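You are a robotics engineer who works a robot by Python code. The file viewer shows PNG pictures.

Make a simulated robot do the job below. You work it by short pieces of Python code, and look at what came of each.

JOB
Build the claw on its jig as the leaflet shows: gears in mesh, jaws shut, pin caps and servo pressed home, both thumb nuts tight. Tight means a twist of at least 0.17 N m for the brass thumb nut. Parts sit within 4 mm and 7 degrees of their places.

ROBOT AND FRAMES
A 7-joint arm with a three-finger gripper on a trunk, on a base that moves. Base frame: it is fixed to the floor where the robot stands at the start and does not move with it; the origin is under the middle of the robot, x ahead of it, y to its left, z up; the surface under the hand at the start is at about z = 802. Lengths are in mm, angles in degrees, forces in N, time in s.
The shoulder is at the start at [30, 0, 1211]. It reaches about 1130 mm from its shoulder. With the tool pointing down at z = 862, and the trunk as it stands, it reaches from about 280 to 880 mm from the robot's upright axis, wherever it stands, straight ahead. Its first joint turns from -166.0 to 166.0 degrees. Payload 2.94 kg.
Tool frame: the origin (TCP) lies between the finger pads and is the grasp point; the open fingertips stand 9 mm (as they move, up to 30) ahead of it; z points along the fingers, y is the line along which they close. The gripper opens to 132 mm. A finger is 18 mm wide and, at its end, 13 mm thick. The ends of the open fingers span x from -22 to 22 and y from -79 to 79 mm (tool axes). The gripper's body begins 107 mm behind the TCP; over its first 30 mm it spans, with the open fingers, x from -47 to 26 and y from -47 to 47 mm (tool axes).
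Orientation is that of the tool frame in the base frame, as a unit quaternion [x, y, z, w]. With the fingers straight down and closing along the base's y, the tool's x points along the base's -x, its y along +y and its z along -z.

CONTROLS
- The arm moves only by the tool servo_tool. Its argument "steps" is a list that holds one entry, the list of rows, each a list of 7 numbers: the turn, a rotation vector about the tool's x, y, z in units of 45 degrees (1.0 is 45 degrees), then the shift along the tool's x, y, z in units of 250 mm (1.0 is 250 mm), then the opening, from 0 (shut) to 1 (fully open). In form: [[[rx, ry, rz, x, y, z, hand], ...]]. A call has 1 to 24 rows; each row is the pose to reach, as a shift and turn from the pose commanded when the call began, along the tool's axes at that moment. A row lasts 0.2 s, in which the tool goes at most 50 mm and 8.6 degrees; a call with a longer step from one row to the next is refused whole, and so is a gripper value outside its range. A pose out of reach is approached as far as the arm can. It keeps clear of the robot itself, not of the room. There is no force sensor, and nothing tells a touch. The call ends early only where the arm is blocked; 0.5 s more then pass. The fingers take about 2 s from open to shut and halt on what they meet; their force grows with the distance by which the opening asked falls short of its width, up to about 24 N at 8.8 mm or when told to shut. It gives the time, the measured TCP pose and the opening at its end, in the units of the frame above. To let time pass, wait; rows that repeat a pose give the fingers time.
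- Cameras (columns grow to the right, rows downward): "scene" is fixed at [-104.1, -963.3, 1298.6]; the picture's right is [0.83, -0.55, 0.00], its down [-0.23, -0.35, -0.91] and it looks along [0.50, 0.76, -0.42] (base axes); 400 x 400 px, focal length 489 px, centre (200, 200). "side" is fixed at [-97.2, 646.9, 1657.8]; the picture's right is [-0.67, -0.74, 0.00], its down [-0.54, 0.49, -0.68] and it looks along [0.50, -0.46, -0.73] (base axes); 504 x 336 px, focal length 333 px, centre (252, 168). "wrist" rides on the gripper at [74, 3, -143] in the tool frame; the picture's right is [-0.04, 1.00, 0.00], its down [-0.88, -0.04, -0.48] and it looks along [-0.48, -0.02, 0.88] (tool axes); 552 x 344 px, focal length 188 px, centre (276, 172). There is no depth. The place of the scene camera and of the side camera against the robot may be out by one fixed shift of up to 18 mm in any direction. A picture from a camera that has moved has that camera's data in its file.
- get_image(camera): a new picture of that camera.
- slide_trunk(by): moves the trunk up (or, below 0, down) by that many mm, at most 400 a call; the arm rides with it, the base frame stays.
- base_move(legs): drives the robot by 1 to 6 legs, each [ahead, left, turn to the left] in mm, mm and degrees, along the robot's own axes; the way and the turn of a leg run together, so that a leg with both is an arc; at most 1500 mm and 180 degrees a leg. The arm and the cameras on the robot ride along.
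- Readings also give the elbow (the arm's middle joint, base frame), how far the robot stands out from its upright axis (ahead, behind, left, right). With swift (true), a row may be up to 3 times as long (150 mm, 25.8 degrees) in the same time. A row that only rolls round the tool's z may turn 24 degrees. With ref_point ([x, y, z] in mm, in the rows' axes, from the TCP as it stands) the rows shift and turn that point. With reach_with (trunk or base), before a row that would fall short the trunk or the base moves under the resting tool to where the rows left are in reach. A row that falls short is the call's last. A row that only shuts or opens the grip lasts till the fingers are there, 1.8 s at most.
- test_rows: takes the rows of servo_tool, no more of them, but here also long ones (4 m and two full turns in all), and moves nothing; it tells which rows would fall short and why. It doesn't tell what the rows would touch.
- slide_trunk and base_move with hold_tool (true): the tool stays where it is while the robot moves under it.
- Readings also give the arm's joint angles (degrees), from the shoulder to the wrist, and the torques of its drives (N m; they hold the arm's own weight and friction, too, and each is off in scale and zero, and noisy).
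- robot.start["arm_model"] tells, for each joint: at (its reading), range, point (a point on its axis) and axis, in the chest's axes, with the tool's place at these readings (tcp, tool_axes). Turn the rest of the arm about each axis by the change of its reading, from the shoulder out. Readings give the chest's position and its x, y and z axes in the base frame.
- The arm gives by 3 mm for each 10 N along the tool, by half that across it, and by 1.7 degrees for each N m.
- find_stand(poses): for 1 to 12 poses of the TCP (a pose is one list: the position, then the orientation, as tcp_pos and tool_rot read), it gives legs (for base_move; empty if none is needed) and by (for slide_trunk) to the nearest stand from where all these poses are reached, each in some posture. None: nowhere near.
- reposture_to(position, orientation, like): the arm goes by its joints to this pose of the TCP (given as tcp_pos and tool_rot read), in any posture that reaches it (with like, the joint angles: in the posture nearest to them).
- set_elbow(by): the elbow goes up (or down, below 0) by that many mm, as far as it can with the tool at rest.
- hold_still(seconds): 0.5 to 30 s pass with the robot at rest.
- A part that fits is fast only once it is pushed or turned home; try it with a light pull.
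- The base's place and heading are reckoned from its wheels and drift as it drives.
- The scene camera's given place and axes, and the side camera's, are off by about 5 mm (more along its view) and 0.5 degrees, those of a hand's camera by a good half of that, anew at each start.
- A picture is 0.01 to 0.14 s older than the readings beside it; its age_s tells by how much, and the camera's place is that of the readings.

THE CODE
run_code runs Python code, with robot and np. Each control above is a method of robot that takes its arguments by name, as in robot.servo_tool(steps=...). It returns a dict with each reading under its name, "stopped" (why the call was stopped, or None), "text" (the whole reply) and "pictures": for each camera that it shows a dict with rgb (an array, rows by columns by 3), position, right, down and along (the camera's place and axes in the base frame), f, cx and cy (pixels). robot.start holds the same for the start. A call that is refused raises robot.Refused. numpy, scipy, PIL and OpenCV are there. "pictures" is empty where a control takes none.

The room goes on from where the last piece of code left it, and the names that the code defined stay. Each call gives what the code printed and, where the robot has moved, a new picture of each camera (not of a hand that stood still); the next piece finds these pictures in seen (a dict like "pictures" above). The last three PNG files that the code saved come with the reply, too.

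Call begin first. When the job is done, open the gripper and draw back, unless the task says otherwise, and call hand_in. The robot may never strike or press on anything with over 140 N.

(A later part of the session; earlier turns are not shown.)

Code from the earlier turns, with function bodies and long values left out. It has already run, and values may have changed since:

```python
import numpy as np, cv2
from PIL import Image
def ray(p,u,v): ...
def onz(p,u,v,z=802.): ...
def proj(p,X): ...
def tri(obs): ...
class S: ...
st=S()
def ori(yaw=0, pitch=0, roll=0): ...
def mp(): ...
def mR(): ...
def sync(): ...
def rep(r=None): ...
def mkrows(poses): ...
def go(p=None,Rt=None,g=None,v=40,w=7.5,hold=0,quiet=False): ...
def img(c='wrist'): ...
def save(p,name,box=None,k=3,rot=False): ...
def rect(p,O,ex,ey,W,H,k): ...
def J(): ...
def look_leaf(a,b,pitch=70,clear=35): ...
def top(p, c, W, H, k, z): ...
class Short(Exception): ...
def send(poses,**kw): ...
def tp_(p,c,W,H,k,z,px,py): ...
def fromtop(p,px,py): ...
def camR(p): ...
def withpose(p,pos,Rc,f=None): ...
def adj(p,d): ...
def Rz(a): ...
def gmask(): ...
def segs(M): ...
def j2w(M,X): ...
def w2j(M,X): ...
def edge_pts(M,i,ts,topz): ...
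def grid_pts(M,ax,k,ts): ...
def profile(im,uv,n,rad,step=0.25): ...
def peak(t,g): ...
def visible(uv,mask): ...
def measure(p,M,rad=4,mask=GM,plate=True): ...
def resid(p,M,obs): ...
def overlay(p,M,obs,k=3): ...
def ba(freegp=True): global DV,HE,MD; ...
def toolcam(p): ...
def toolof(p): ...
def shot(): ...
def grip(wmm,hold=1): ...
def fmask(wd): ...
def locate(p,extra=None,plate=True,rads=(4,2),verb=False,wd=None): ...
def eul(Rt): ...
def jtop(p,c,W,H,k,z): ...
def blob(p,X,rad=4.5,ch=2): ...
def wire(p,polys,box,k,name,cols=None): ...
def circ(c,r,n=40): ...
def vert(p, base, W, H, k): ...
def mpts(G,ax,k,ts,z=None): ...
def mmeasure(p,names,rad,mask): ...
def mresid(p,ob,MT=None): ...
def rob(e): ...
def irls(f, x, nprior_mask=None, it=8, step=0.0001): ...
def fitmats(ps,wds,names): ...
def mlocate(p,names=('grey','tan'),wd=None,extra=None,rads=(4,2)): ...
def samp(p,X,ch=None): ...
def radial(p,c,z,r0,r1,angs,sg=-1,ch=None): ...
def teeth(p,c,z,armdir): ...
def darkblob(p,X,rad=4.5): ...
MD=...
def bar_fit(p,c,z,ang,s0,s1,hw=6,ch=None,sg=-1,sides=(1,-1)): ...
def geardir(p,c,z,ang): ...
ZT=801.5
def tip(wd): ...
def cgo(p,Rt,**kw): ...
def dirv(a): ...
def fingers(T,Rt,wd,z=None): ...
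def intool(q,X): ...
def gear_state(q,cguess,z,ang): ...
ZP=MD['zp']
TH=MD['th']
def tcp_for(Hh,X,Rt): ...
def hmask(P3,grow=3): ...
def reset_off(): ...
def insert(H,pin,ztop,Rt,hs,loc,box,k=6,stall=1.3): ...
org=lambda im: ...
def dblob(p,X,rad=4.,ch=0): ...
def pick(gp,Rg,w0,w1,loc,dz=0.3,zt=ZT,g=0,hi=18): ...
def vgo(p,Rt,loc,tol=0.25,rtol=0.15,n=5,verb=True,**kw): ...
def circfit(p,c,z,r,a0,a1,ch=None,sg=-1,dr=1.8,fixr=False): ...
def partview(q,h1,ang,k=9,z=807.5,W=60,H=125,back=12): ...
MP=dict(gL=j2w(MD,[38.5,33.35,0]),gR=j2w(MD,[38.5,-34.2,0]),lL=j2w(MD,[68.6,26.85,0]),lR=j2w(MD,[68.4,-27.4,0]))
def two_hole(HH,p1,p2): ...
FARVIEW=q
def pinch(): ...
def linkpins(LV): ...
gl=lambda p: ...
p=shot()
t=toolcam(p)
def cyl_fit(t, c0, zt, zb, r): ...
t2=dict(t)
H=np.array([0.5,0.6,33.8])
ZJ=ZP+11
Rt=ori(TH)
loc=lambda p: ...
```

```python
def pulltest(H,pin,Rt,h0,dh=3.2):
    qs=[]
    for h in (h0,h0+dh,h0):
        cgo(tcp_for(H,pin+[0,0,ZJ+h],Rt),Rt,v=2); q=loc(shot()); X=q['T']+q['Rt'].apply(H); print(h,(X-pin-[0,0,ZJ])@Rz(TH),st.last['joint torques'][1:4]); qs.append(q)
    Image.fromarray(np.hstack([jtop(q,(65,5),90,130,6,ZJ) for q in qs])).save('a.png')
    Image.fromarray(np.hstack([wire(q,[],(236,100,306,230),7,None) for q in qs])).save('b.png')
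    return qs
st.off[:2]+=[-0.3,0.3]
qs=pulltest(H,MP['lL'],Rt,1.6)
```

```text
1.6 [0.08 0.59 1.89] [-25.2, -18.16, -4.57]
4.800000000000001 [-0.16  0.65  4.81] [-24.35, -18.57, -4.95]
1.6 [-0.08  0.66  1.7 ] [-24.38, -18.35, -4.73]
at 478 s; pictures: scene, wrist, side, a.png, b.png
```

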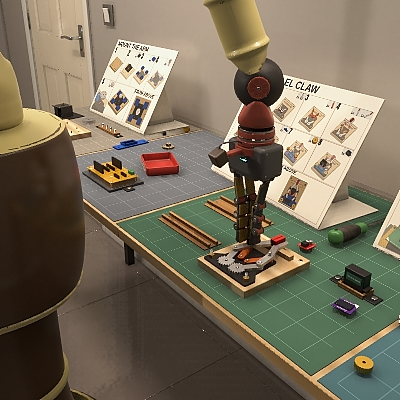

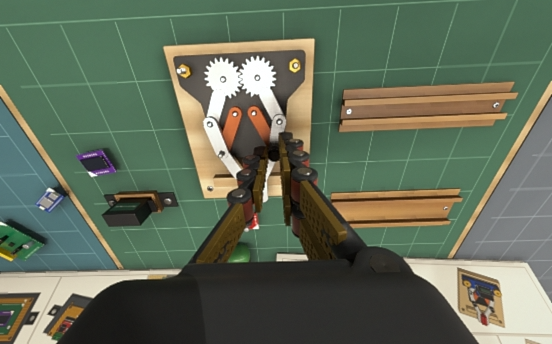

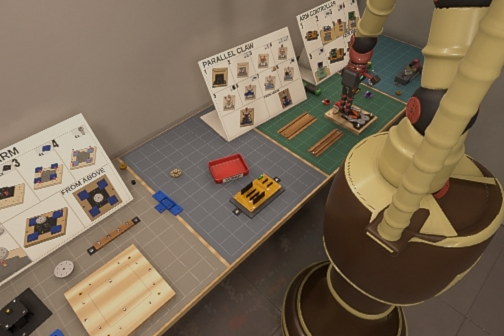

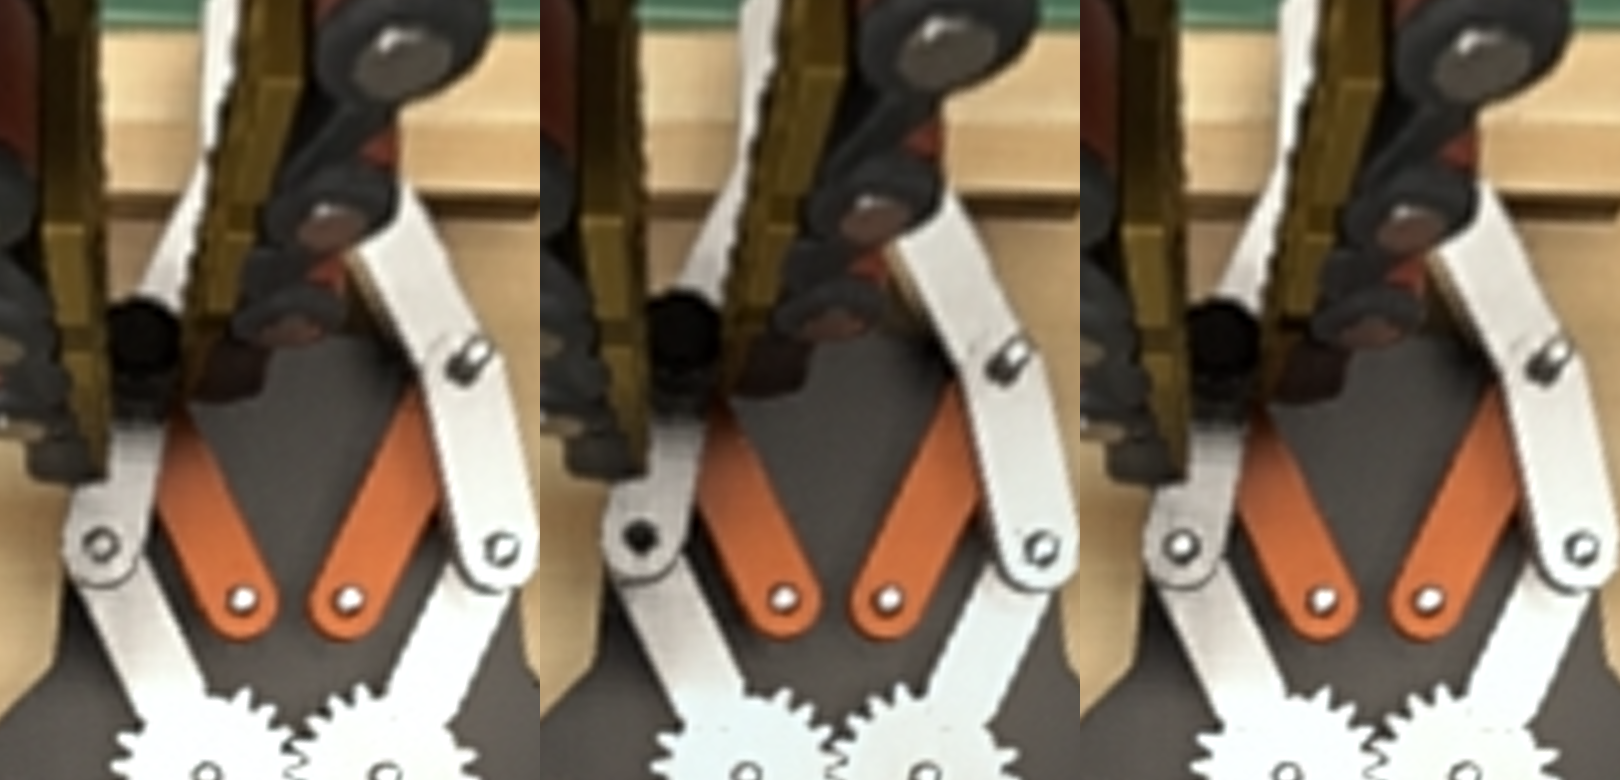

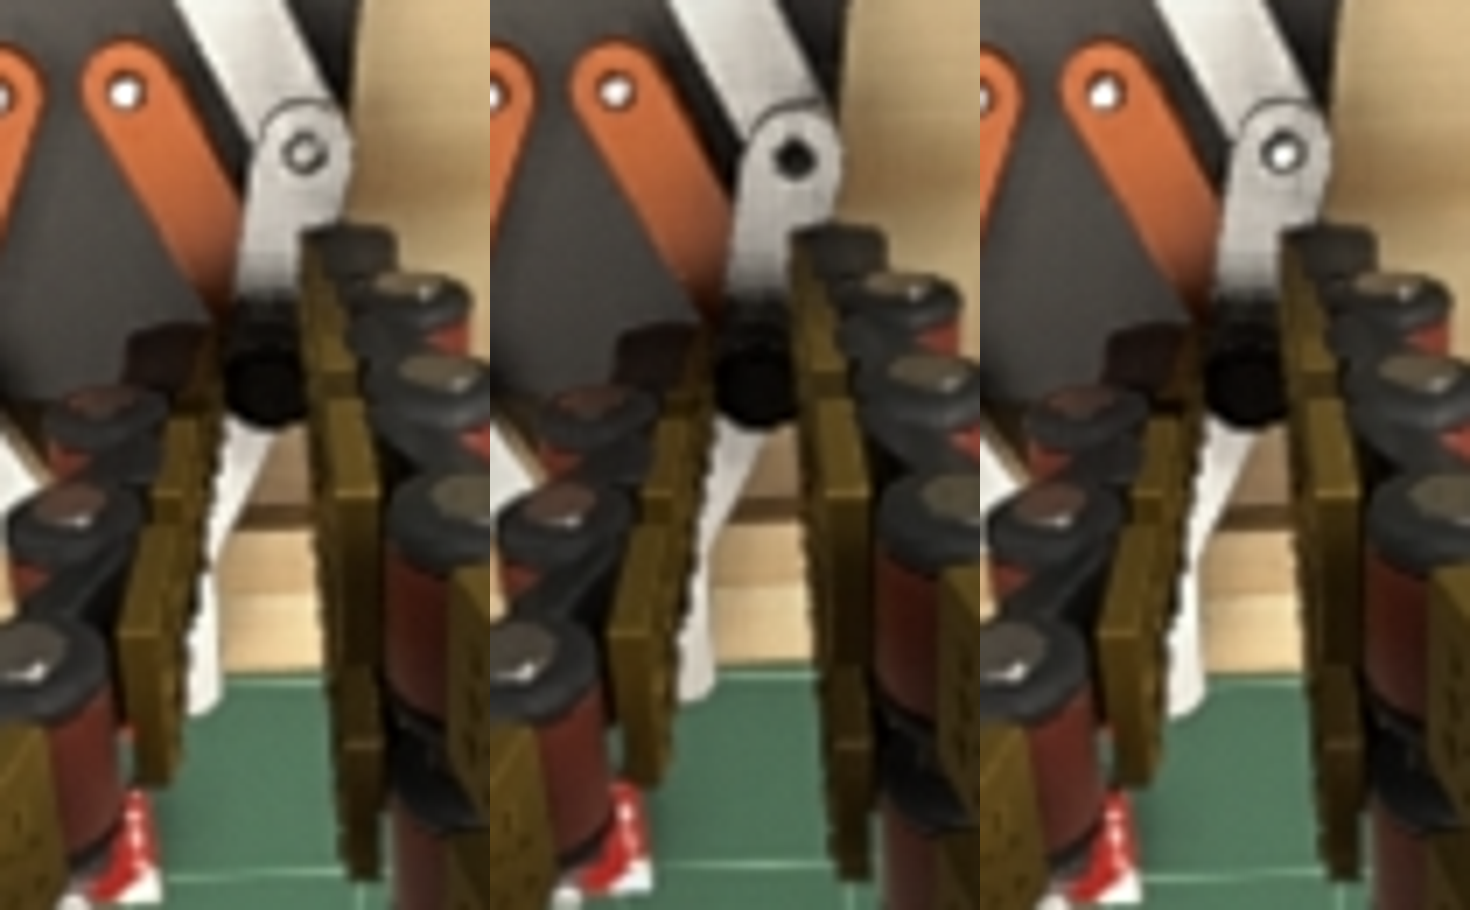

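```python
grip(19,3); go(st.p+[0,0,25],v=5); reset_off(); grip(80)
LV=[]
for pos,yaw in [((140,-25),0),((68,45),90)]:
    go(j2w(MD,[*pos,890]),ori(TH+yaw),hold=1,quiet=True); LV.append(locate(shot()))
Image.fromarray(np.hstack([jtop(q,(75,0),90,130,7,ZJ) for q in LV])).save('a.png')
linkpins(LV)
gt=lambda p:mlocate(p,['grey','tan'])
print('cap2',onz(FARVIEW,450,90.5,ZT+6),'nut2',onz(FARVIEW,415,163,ZT+6))
for nm,(u,v) in dict(lb0=(436,191),lb1=(516,24),ltop=(552,20),lbase=(552,196),wall=(400,203)).items(): print(nm,onz(FARVIEW,u,v,ZT))
save(FARVIEW,'b.png',box=(372,0,552,230),k=5)
save(img('side'),'c.png',box=(0,100,180,250),k=6)
```

```text
t 479.5 tcp [419.0, -323.7, 867.2] err [0.9 0.  0.3] rot err [0.1 0.1 0. ] w 18.7 stopped None
t 480.8 tcp [417.9, -323.9, 891.9] err [-0.2 -0.2  0. ] rot err [0.1 0.  0. ] w 18.7 stopped None
t 482.6 tcp [417.7, -324.6, 891.9] err [-0.4 -0.9  0. ] rot err [0.3 0.1 0. ] w 79.4 stopped None
lL [array([67.6 , 25.03]), array([69.47, 24.35])]
lR [array([ 68.09, -26.46]), array([ 67.94, -26.54])]
cap2 [683.46 460.77 807.5 ] nut2 [768.6  459.49 807.5 ]
lb0 [811.22 512.43 801.5 ]
lb1 [623.15 498.56 801.5 ]
ltop [617.8  530.06 801.5 ]
lbase [806.75 681.58 801.5 ]
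wall [835.63 469.86 801.5 ]
at 487 s; pictures: scene, wrist, side, a.png, b.png, c.png
```

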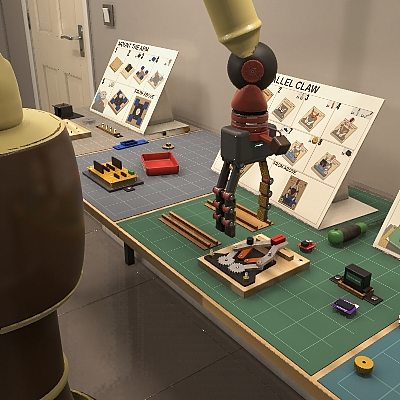

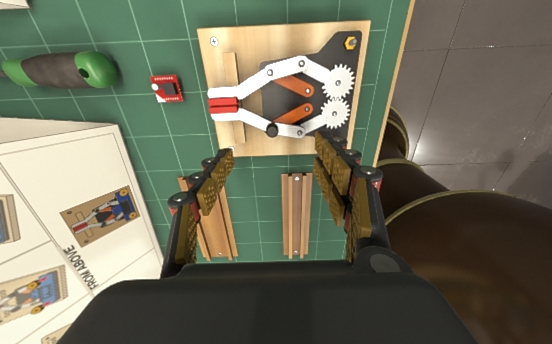

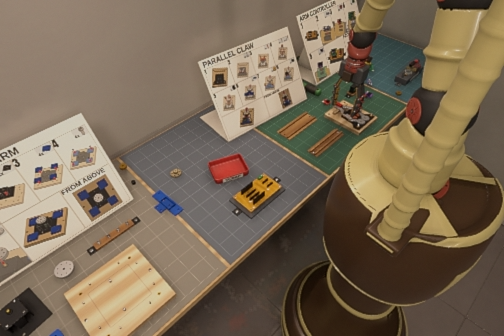

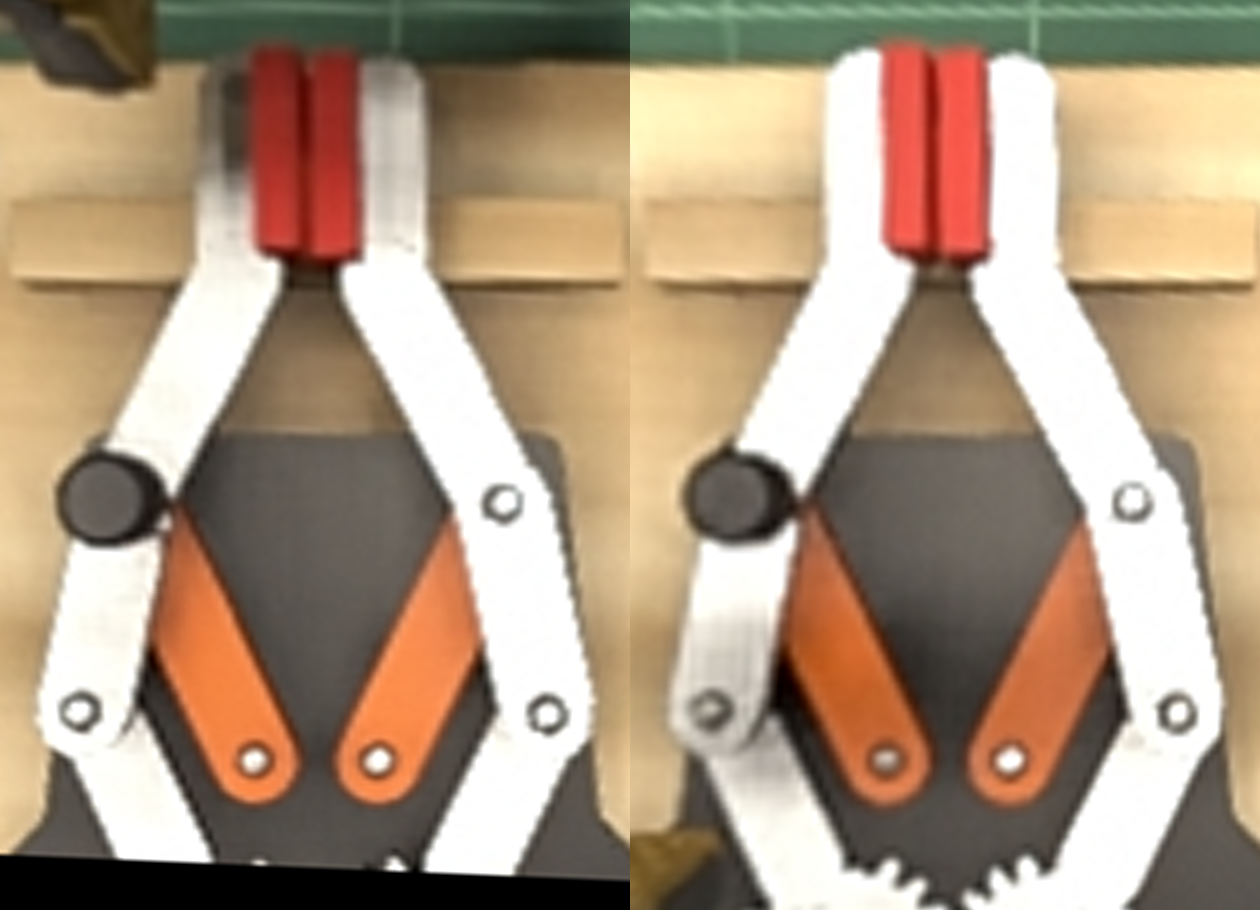

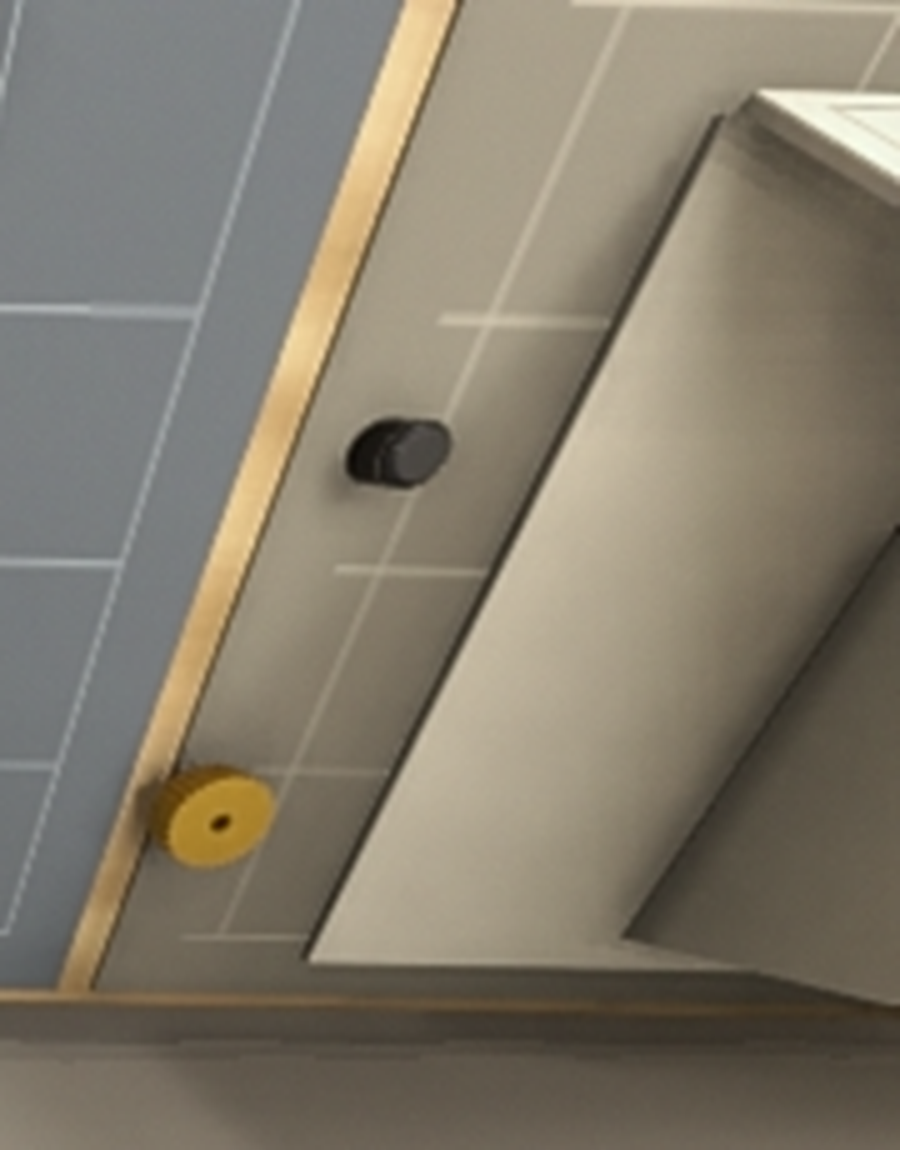

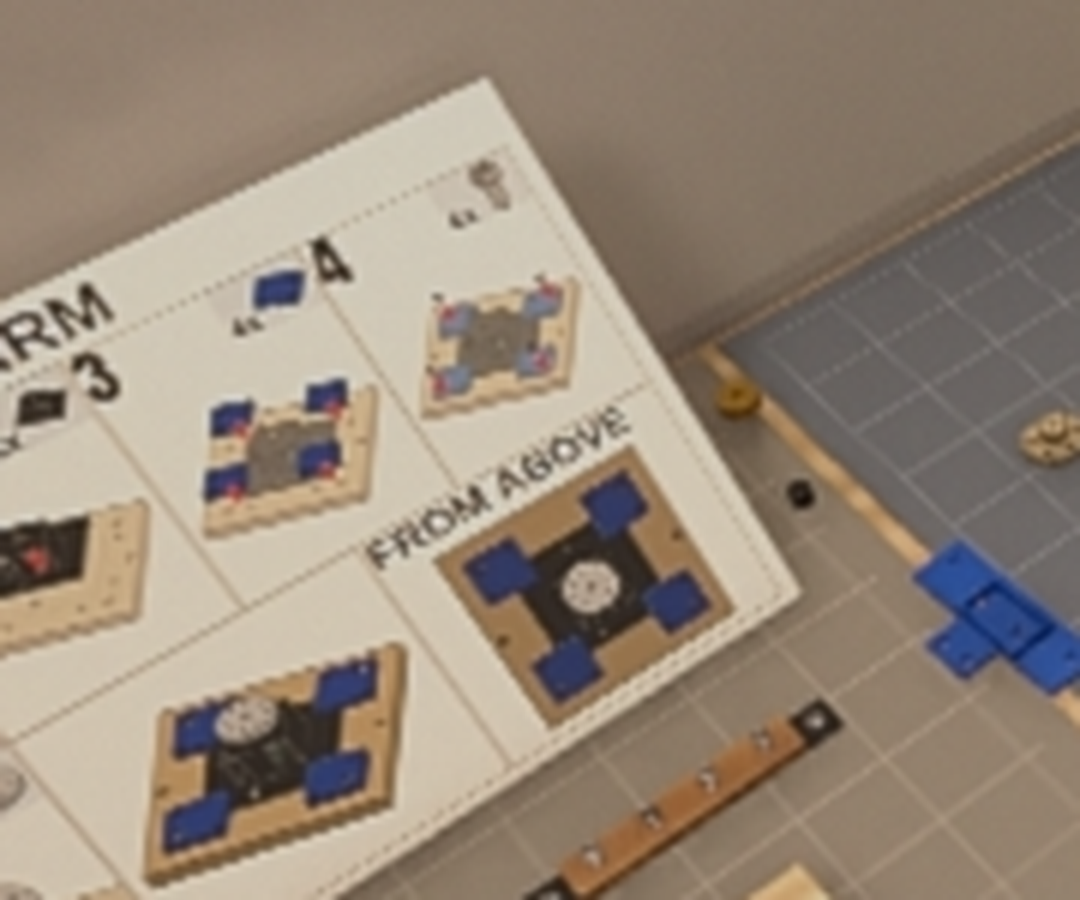

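```python
MP['lR']=j2w(MD,[68.15,-26.7,0])
grip(26)
go((440,-250,950),ori(90)); go((520,100,960)); go((620,330,930),ori(93,9)); print(J())
go((660,380,880),hold=1); E1=gt(shot()); print(J(),E1['med'],E1['n'])
go((720,385,900),hold=1); E2=gt(shot()); print(J(),E2['med'],E2['n'])
save(E1,'a.png');save(E2,'b.png')
```

```text
t 488.4 tcp [416.5, -304.6, 889.8] err [ 0.4  0.4 -0.2] rot err [ 0.  -0.2  0. ] w 26.5 stopped None
t 489.6 tcp [441.6, -249.5, 950.1] err [1.6 0.5 0.1] rot err [-0.2  0.   0.3] w 26.5 stopped None
t 492.0 tcp [520.0, 100.4, 960.5] err [0.  0.4 0.5] rot err [-0.1  0.1  0. ] w 26.5 stopped None
t 494.8 tcp [618.7, 329.4, 929.6] err [-1.3 -0.6 -0.4] rot err [-0.1  0.1  0.2] w 26.5 stopped None
[-25.9, 34.0, 30.2, 74.0, 13.3, 38.8, -77.5]
t 496.2 tcp [659.4, 378.6, 879.5] err [-0.6 -1.4 -0.5] rot err [-0.1  0.1  0.2] w 26.5 stopped None
[-28.0, 46.6, 26.4, 62.1, 12.3, 41.4, -74.2] 0.053687820251490326 389
t 497.4 tcp [721.0, 383.6, 900.4] err [ 1.  -1.4  0.4] rot err [-0.1  0.1  0.2] w 26.5 stopped None
[-26.3, 54.5, 20.1, 52.0, 10.8, 50.1, -73.6] 0.05618076323262599 332
at 497 s; pictures: scene, wrist, side, a.png, b.png
```

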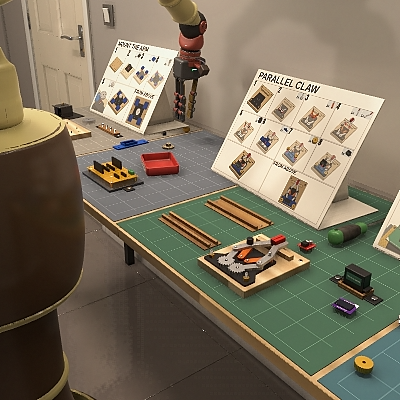

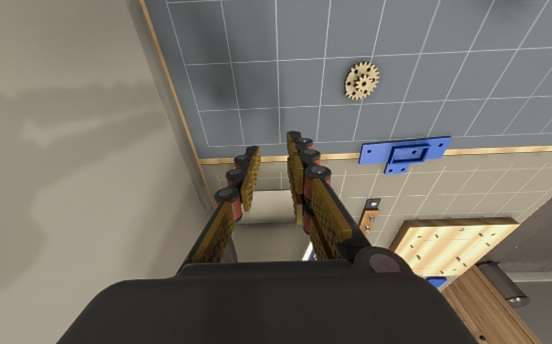

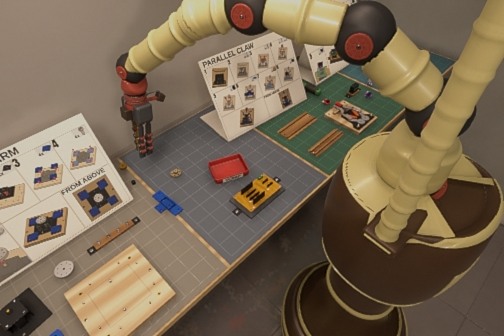

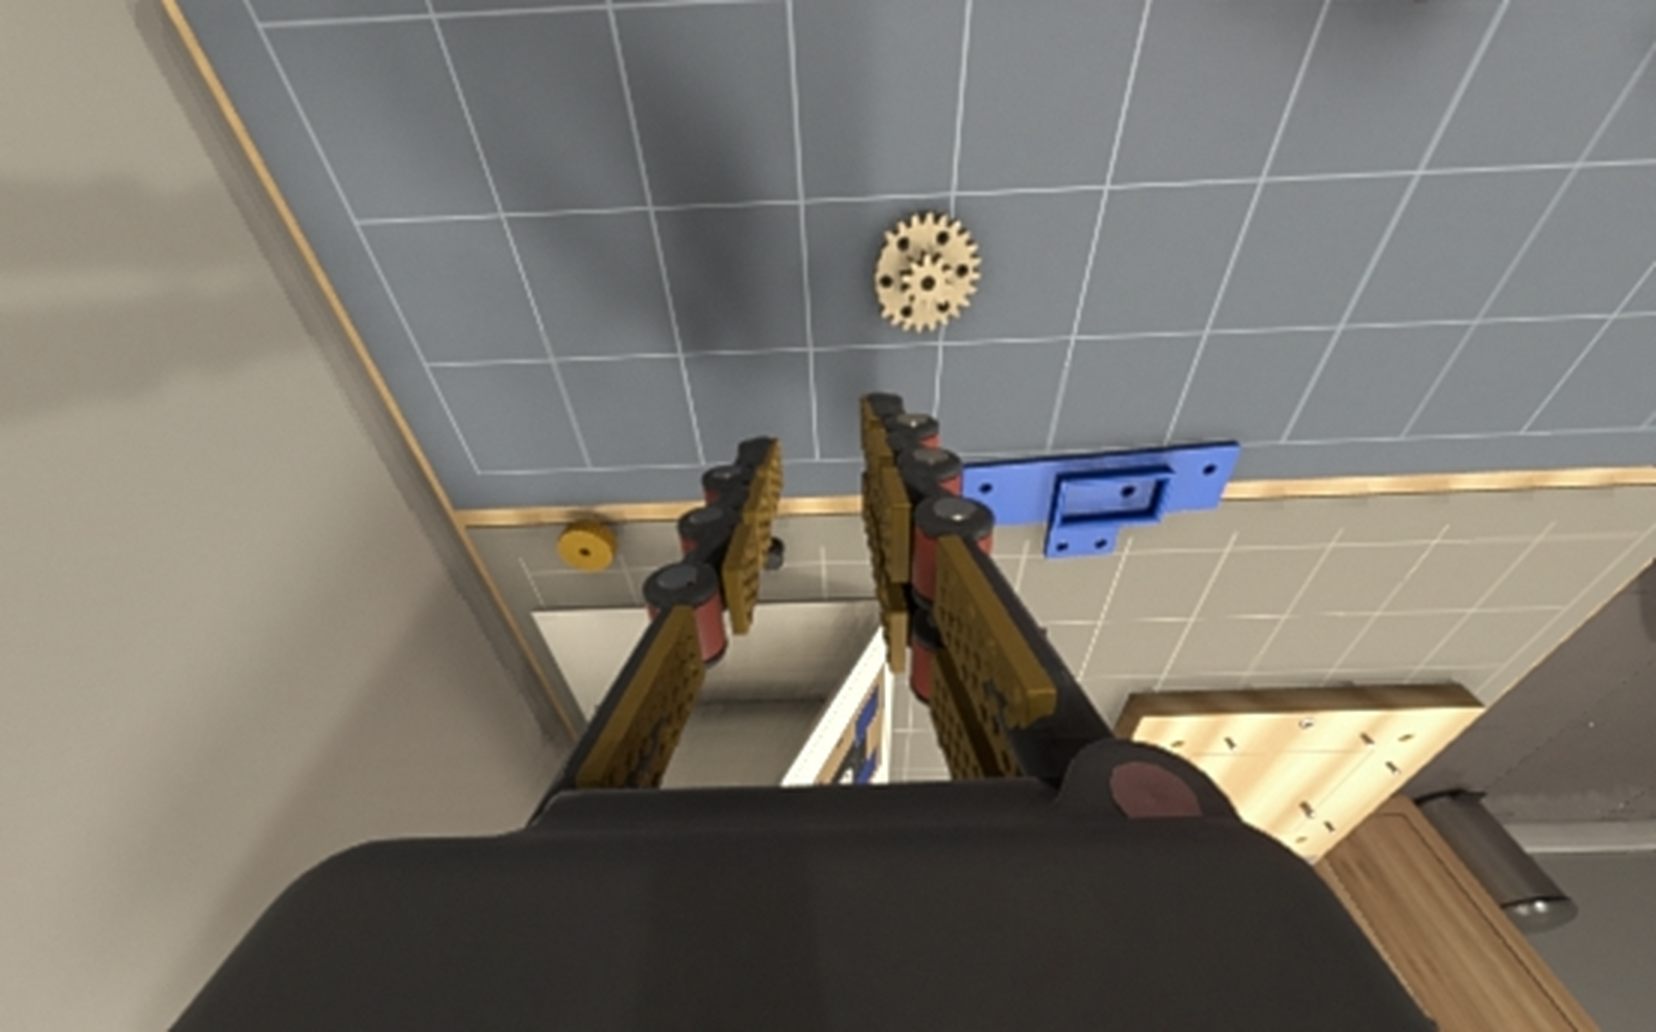

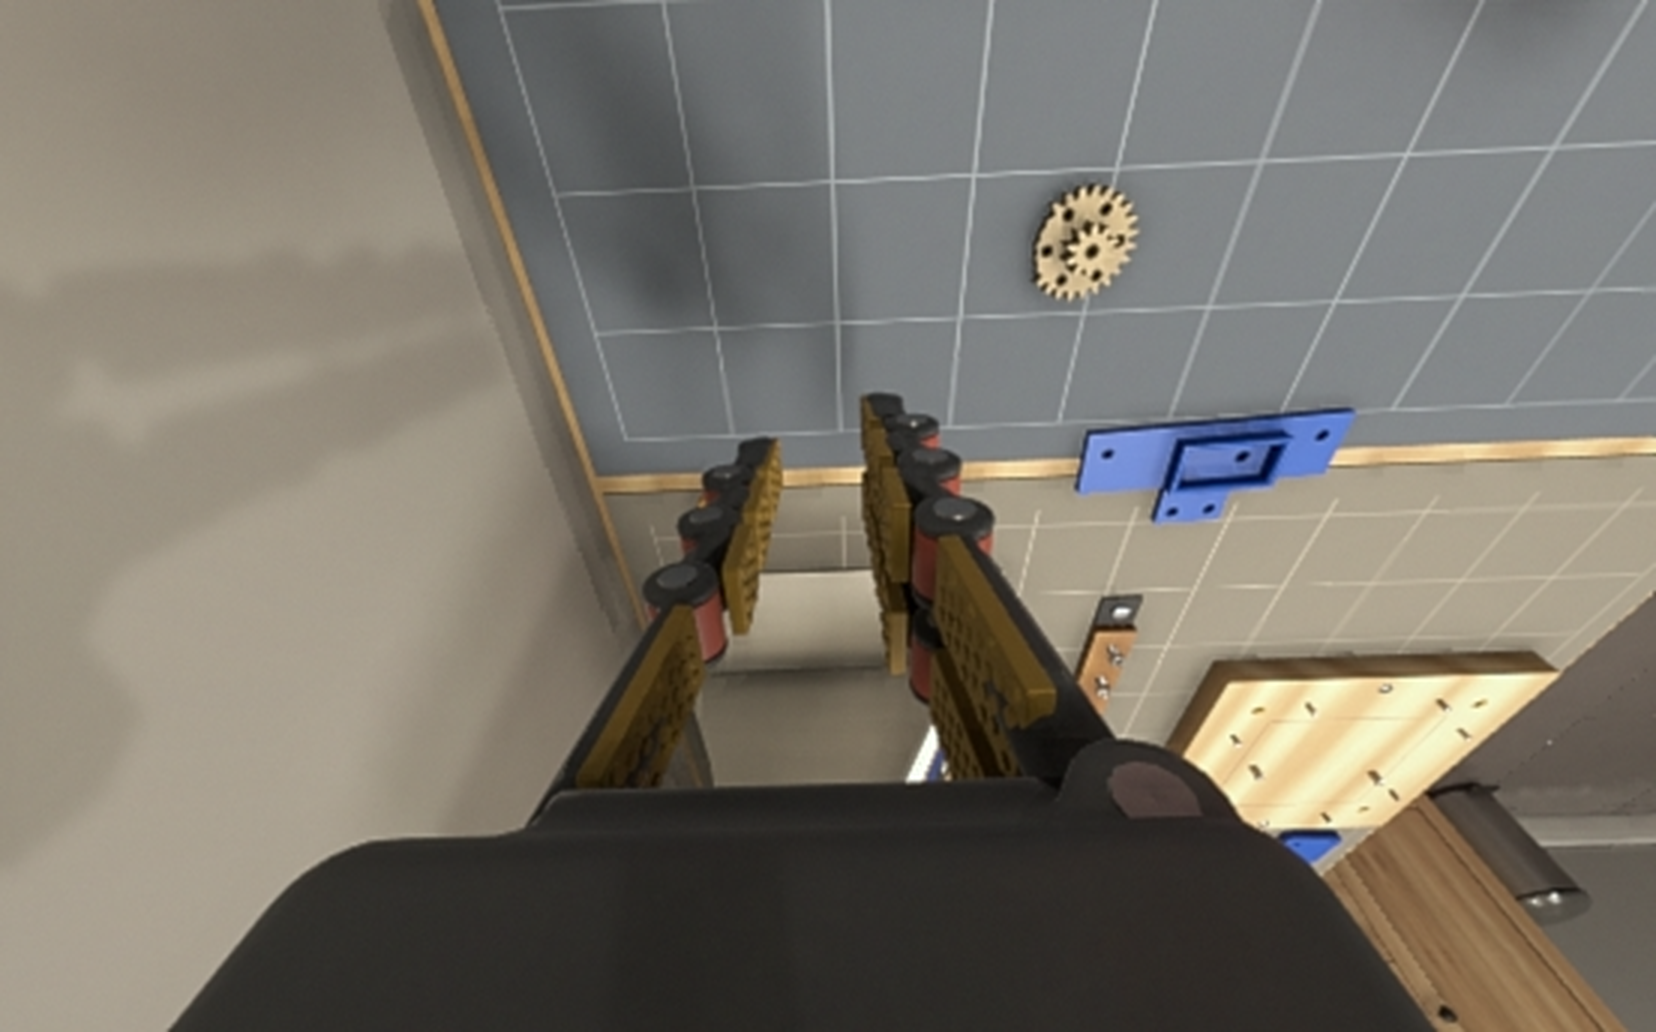

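```python
Rg=ori(93,9)
def tcp_at(X,Rt,zt_,yt=0.): return np.asarray(X,float)-Rt.apply([0,yt,zt_])
c=np.array([683.5,460.8,ZT+8])
T=tcp_at(c+[0,0,35],Rg,26,0.6)
print(T,[np.round(T+Rg.apply([-47,y,z]),0) for y in(-47,47) for z in(-107,-180)])
go((683,420,880),Rg,v=25); go(T,Rg,v=15,hold=1); q=gt(shot()); print(q['T'],q['med'],q['n'])
for p in (q,FARVIEW):
    cc,r,e=circfit(p,c,ZT+11.5,5.0,0,360,dr=1.5);print(cc,r,e)
Image.fromarray(np.hstack([wire(p,[circ((*c[:2],ZT+11.5),5),circ((*c[:2],ZT),6.5)],tuple((np.r_[proj(p,c),proj(p,c)]+[-20,-20,20,20]).astype(int)),14,None) for p in(q,FARVIEW)])).save('a.png')
save(img('side'),'b.png',box=(40,40,200,220),k=6)
```

```text
[684.31 456.77 870.18] [array([730., 489., 983.]), array([ 730.,  477., 1055.]), array([636., 484., 983.]), array([ 636.,  473., 1055.])]
t 498.5 tcp [682.9, 420.1, 880.2] err [-0.1  0.1  0.2] rot err [-0.2 -0.   0.2] w 26.5 stopped None
t 499.7 tcp [683.5, 455.9, 871.1] err [-0.8 -0.9  0.9] rot err [-0.1  0.1  0.2] w 26.5 stopped None
[684.09 456.53 871.15] 0.034949836226975665 285
[683.54 462.58 813.  ] 4.647889400958339 0.18234311051050525
[683.22 461.85 813.  ] 4.702652135405138 0.27350425120127453
at 500 s; pictures: scene, wrist, side, a.png, b.png
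```

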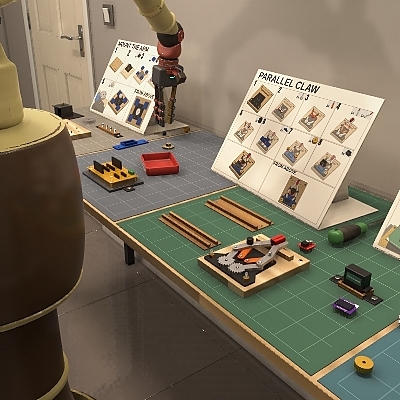

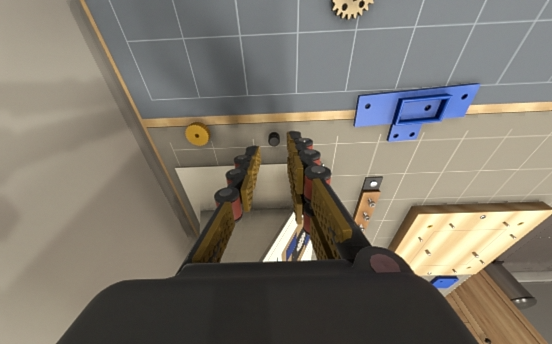

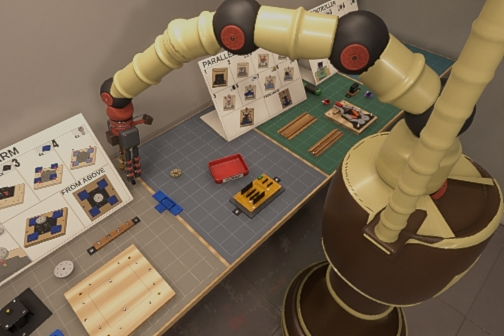

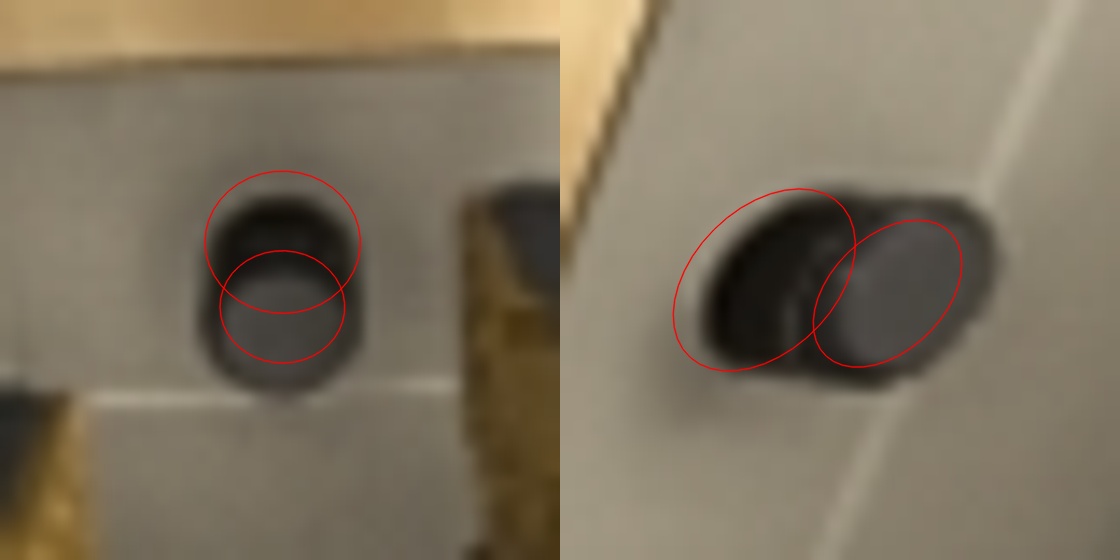

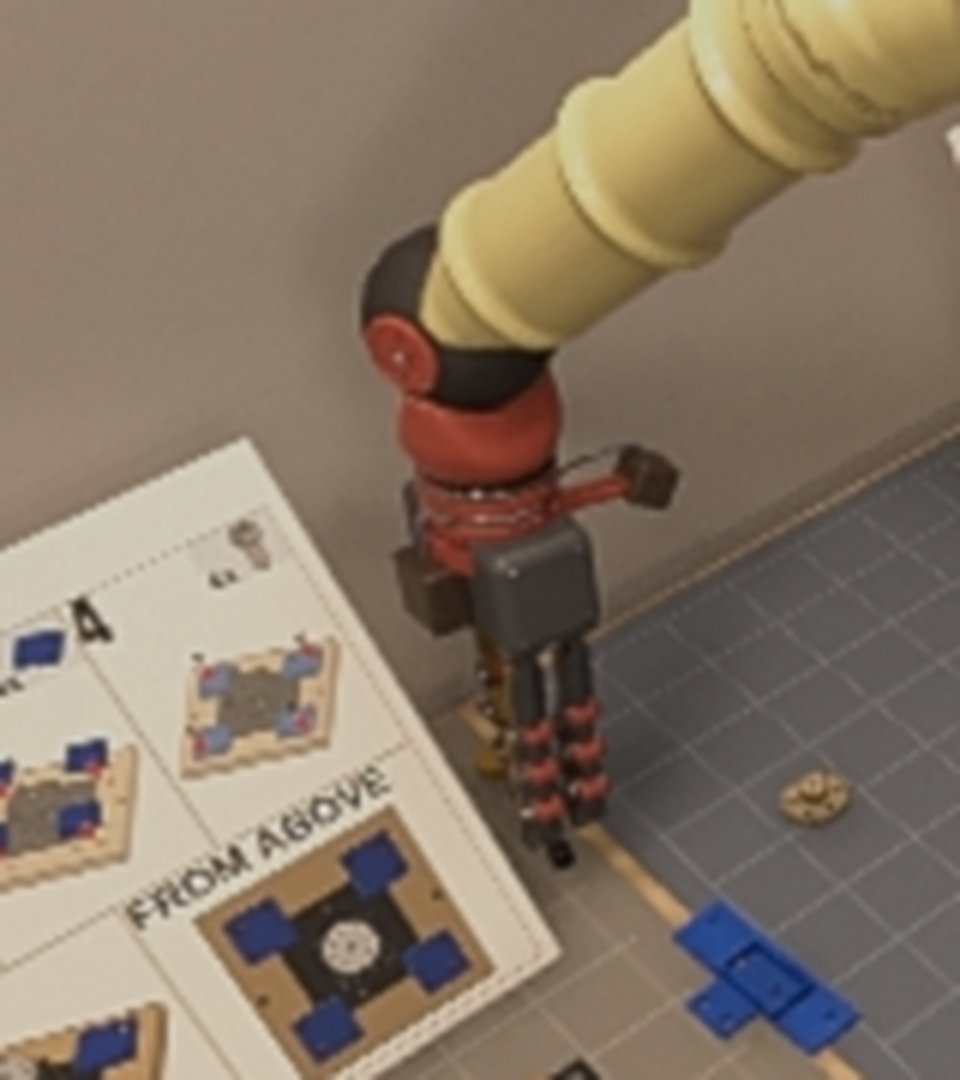

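```python
reset_off()
c=np.array([683.5,462.5,ZT+9.0]); T=tcp_at(c,Rg,25.3,0.5)
grip(20,2)
q=vgo(T+[0,0,14],Rg,gt,tol=0.6,n=3,v=8)
q0=vgo(T,Rg,gt,tol=0.6,n=2,v=5)
grip(0,3); q=gt(shot()); Tg=q['T']; print(Tg)
box=(251,130,301,185)
go(st.p+[0,0,14],v=8,hold=1); q1=gt(shot())
Image.fromarray(np.hstack([wire(p,[],box,10,None) for p in(q0,q,q1)])).save('a.png')
```

```text
t 500.9 tcp [683.6, 457.1, 870.1] err [-0.7  0.3 -0.1] rot err [-0.2  0.1  0.3] w 20.3 stopped None
  vis [684.01 458.79 850.54] e [ 0.2  -0.22 -1.05] er [ 0.28 -0.15 -0.2 ] med 0.03 269
  vis [684.11 458.08 849.38] e [0.1  0.49 0.11] er [ 0.27 -0.12 -0.19] med 0.04 264
  vis [683.75 459.05 835.29] e [ 0.46 -0.48  0.2 ] er [ 0.28 -0.14 -0.19] med 0.03 245
t 505.4 tcp [685.7, 458.6, 835.3] err [1.3 0.2 0.7] rot err [ 0.  -0.2  0.2] w 12.2 stopped None
[683.8  458.34 835.37]
t 506.2 tcp [684.0, 457.7, 848.5] err [-0.4 -0.7 -0.1] rot err [ 0.  -0.2  0.2] w 12.2 stopped None
at 506 s; pictures: scene, wrist, side, a.png
```

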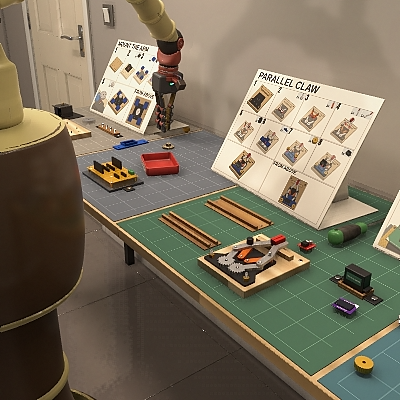

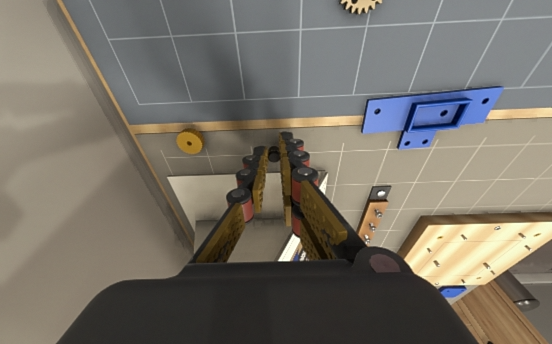

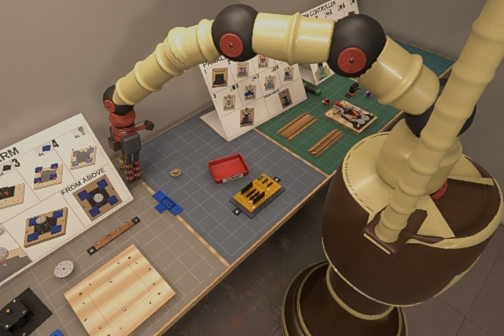

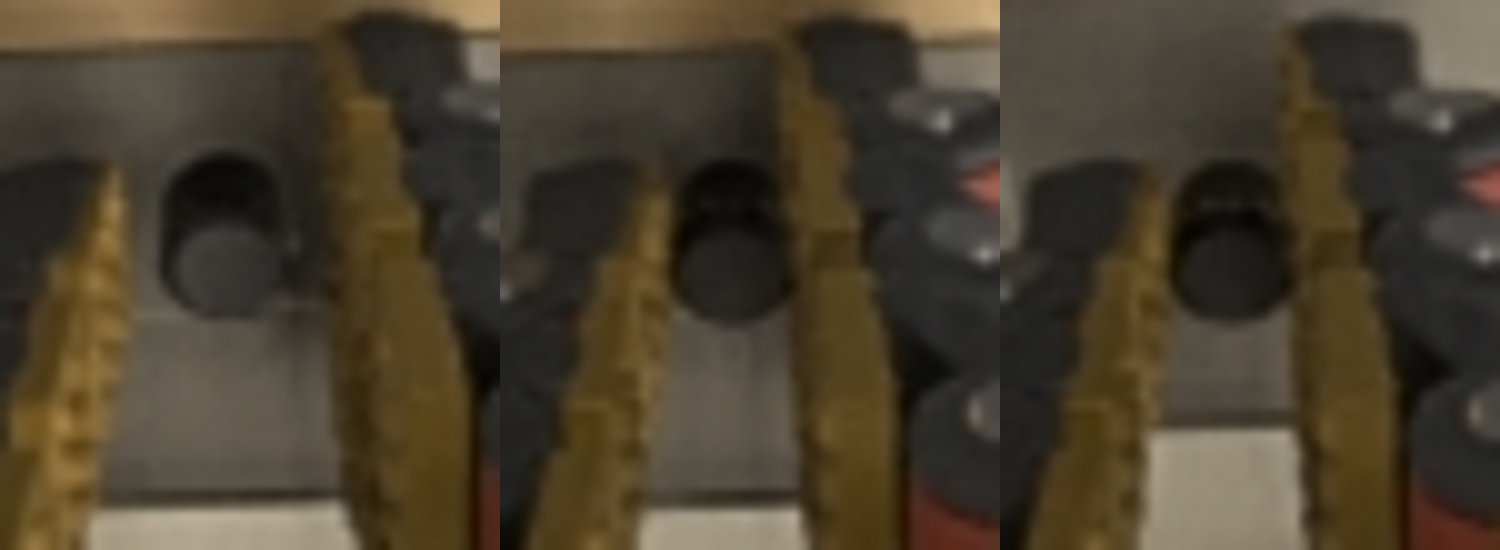

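```python
go((688,380,855),v=20); go((690,300,855),v=20)
q=vgo((690,300,Tg[2]+6),Rg,gt,tol=0.6,n=2,v=5)
q=vgo((690,300,Tg[2]+0.3),Rg,gt,tol=0.5,n=2,v=3)
c=q['T']+(np.array([683.5,462.5,ZT+9.0])-Tg); print(c)
grip(22,3); go(st.p+[0,0,25],v=6); reset_off()
Rg=ori(0)
go((c[0]+45,c[1]-5,875),Rg,hold=1); q=gt(shot())
cc,r,e=circfit(q,c,ZT+11.2,5.0,0,360,dr=1.5);print(cc,r,e)
Image.fromarray(top(q,cc,30,30,14,ZT+11.2)).save('b.png')
gp_=cc-Rg.apply([0,0.5,0])
q0,q=pick(gp_,Rg,24,20,gt,hi=20,dz=3.3)
Hz=intool(q,[*cc[:2],ZT])[2]; print('cap bottom in tool',Hz)
go(st.p+[0,0,14],v=8,hold=1); q1=gt(shot())
Image.fromarray(np.hstack([wire(p,[],box,10,None) for p in(q0,q,q1)])).save('a.png')
```

```text
t 507.5 tcp [689.5, 381.5, 854.5] err [ 1.5  1.5 -0.5] rot err [-0.2  0.3  0.2] w 12.2 stopped None
t 509.0 tcp [690.8, 300.7, 855.4] err [0.8 0.7 0.4] rot err [-0.1  0.2  0.2] w 12.2 stopped None
  vis [690.08 299.51 841.45] e [-0.08  0.49 -0.08] er [ 0.17 -0.17 -0.13] med 0.03 317
  vis [690.25 299.74 836.19] e [-0.25  0.26 -0.52] er [ 0.19 -0.17 -0.14] med 0.03 314
  vis [690.12 300.18 835.45] e [-0.12 -0.18  0.22] er [ 0.22 -0.16 -0.15] med 0.02 310
[689.83 304.34 810.58]
t 513.3 tcp [689.9, 300.1, 834.9] err [-0.1  0.1  0.5] rot err [ 0.2 -0.   0.2] w 22.2 stopped None
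t 514.8 tcp [688.8, 300.3, 861.0] err [-1.2  0.3  1.6] rot err [ 0.2 -0.   0.2] w 22.2 stopped None
t 518.1 tcp [734.5, 298.6, 874.7] err [-0.3 -0.7 -0.3] rot err [-0.1  0.   0. ] w 22.2 stopped None
[689.41 304.95 812.7 ] 4.965515375108906 0.10036236267086719
t 519.6 tcp [734.5, 298.8, 875.2] err [-0.3 -0.5  0.2] rot err [ 0.1 -0.1 -0.1] w 24.3 stopped None
  vis [689.56 304.23 853.75] e [-0.15  0.23 -1.66] er [-0.04  0.05  0.1 ] med 0.04 464
  vis [689.43 305.17 852.36] e [-0.02 -0.71 -0.26] er [-0.03  0.04  0.1 ] med 0.03 473
  vis [689.37 304.39 852.24] e [ 0.04  0.06 -0.14] er [-0.04  0.03  0.1 ] med 0.04 473
t 523.4 tcp [689.0, 304.8, 852.2] err [-0.3  0.6  1.6] rot err [ 0.   0.  -0.1] w 20.7 stopped None
  vis [688.82 304.26 842.86] e [0.59 0.2  0.11] er [ 0.07 -0.07  0.09] med 0.03 450
  vis [688.87 304.49 834.17] e [ 0.54 -0.04  0.8 ] er [ 0.07 -0.07  0.09] med 0.03 440
  vis [689.89 304.69 835.08] e [-0.47 -0.23 -0.11] er [ 0.07 -0.08  0.09] med 0.03 441
t 527.9 tcp [689.0, 304.5, 834.4] err [-0.7  0.3  0.3] rot err [ 0.   0.2 -0.1] w 11.9 stopped None
[689.66 304.58 834.8 ] [-0.14  0.14 -0.09]
cap bottom in tool 33.30077422173183
t 528.8 tcp [690.4, 303.0, 848.3] err [ 0.7 -1.2  0.2] rot err [ 0.   0.2 -0.1] w 11.9 stopped None
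at 529 s; pictures: scene, wrist, side, b.png, a.png
```

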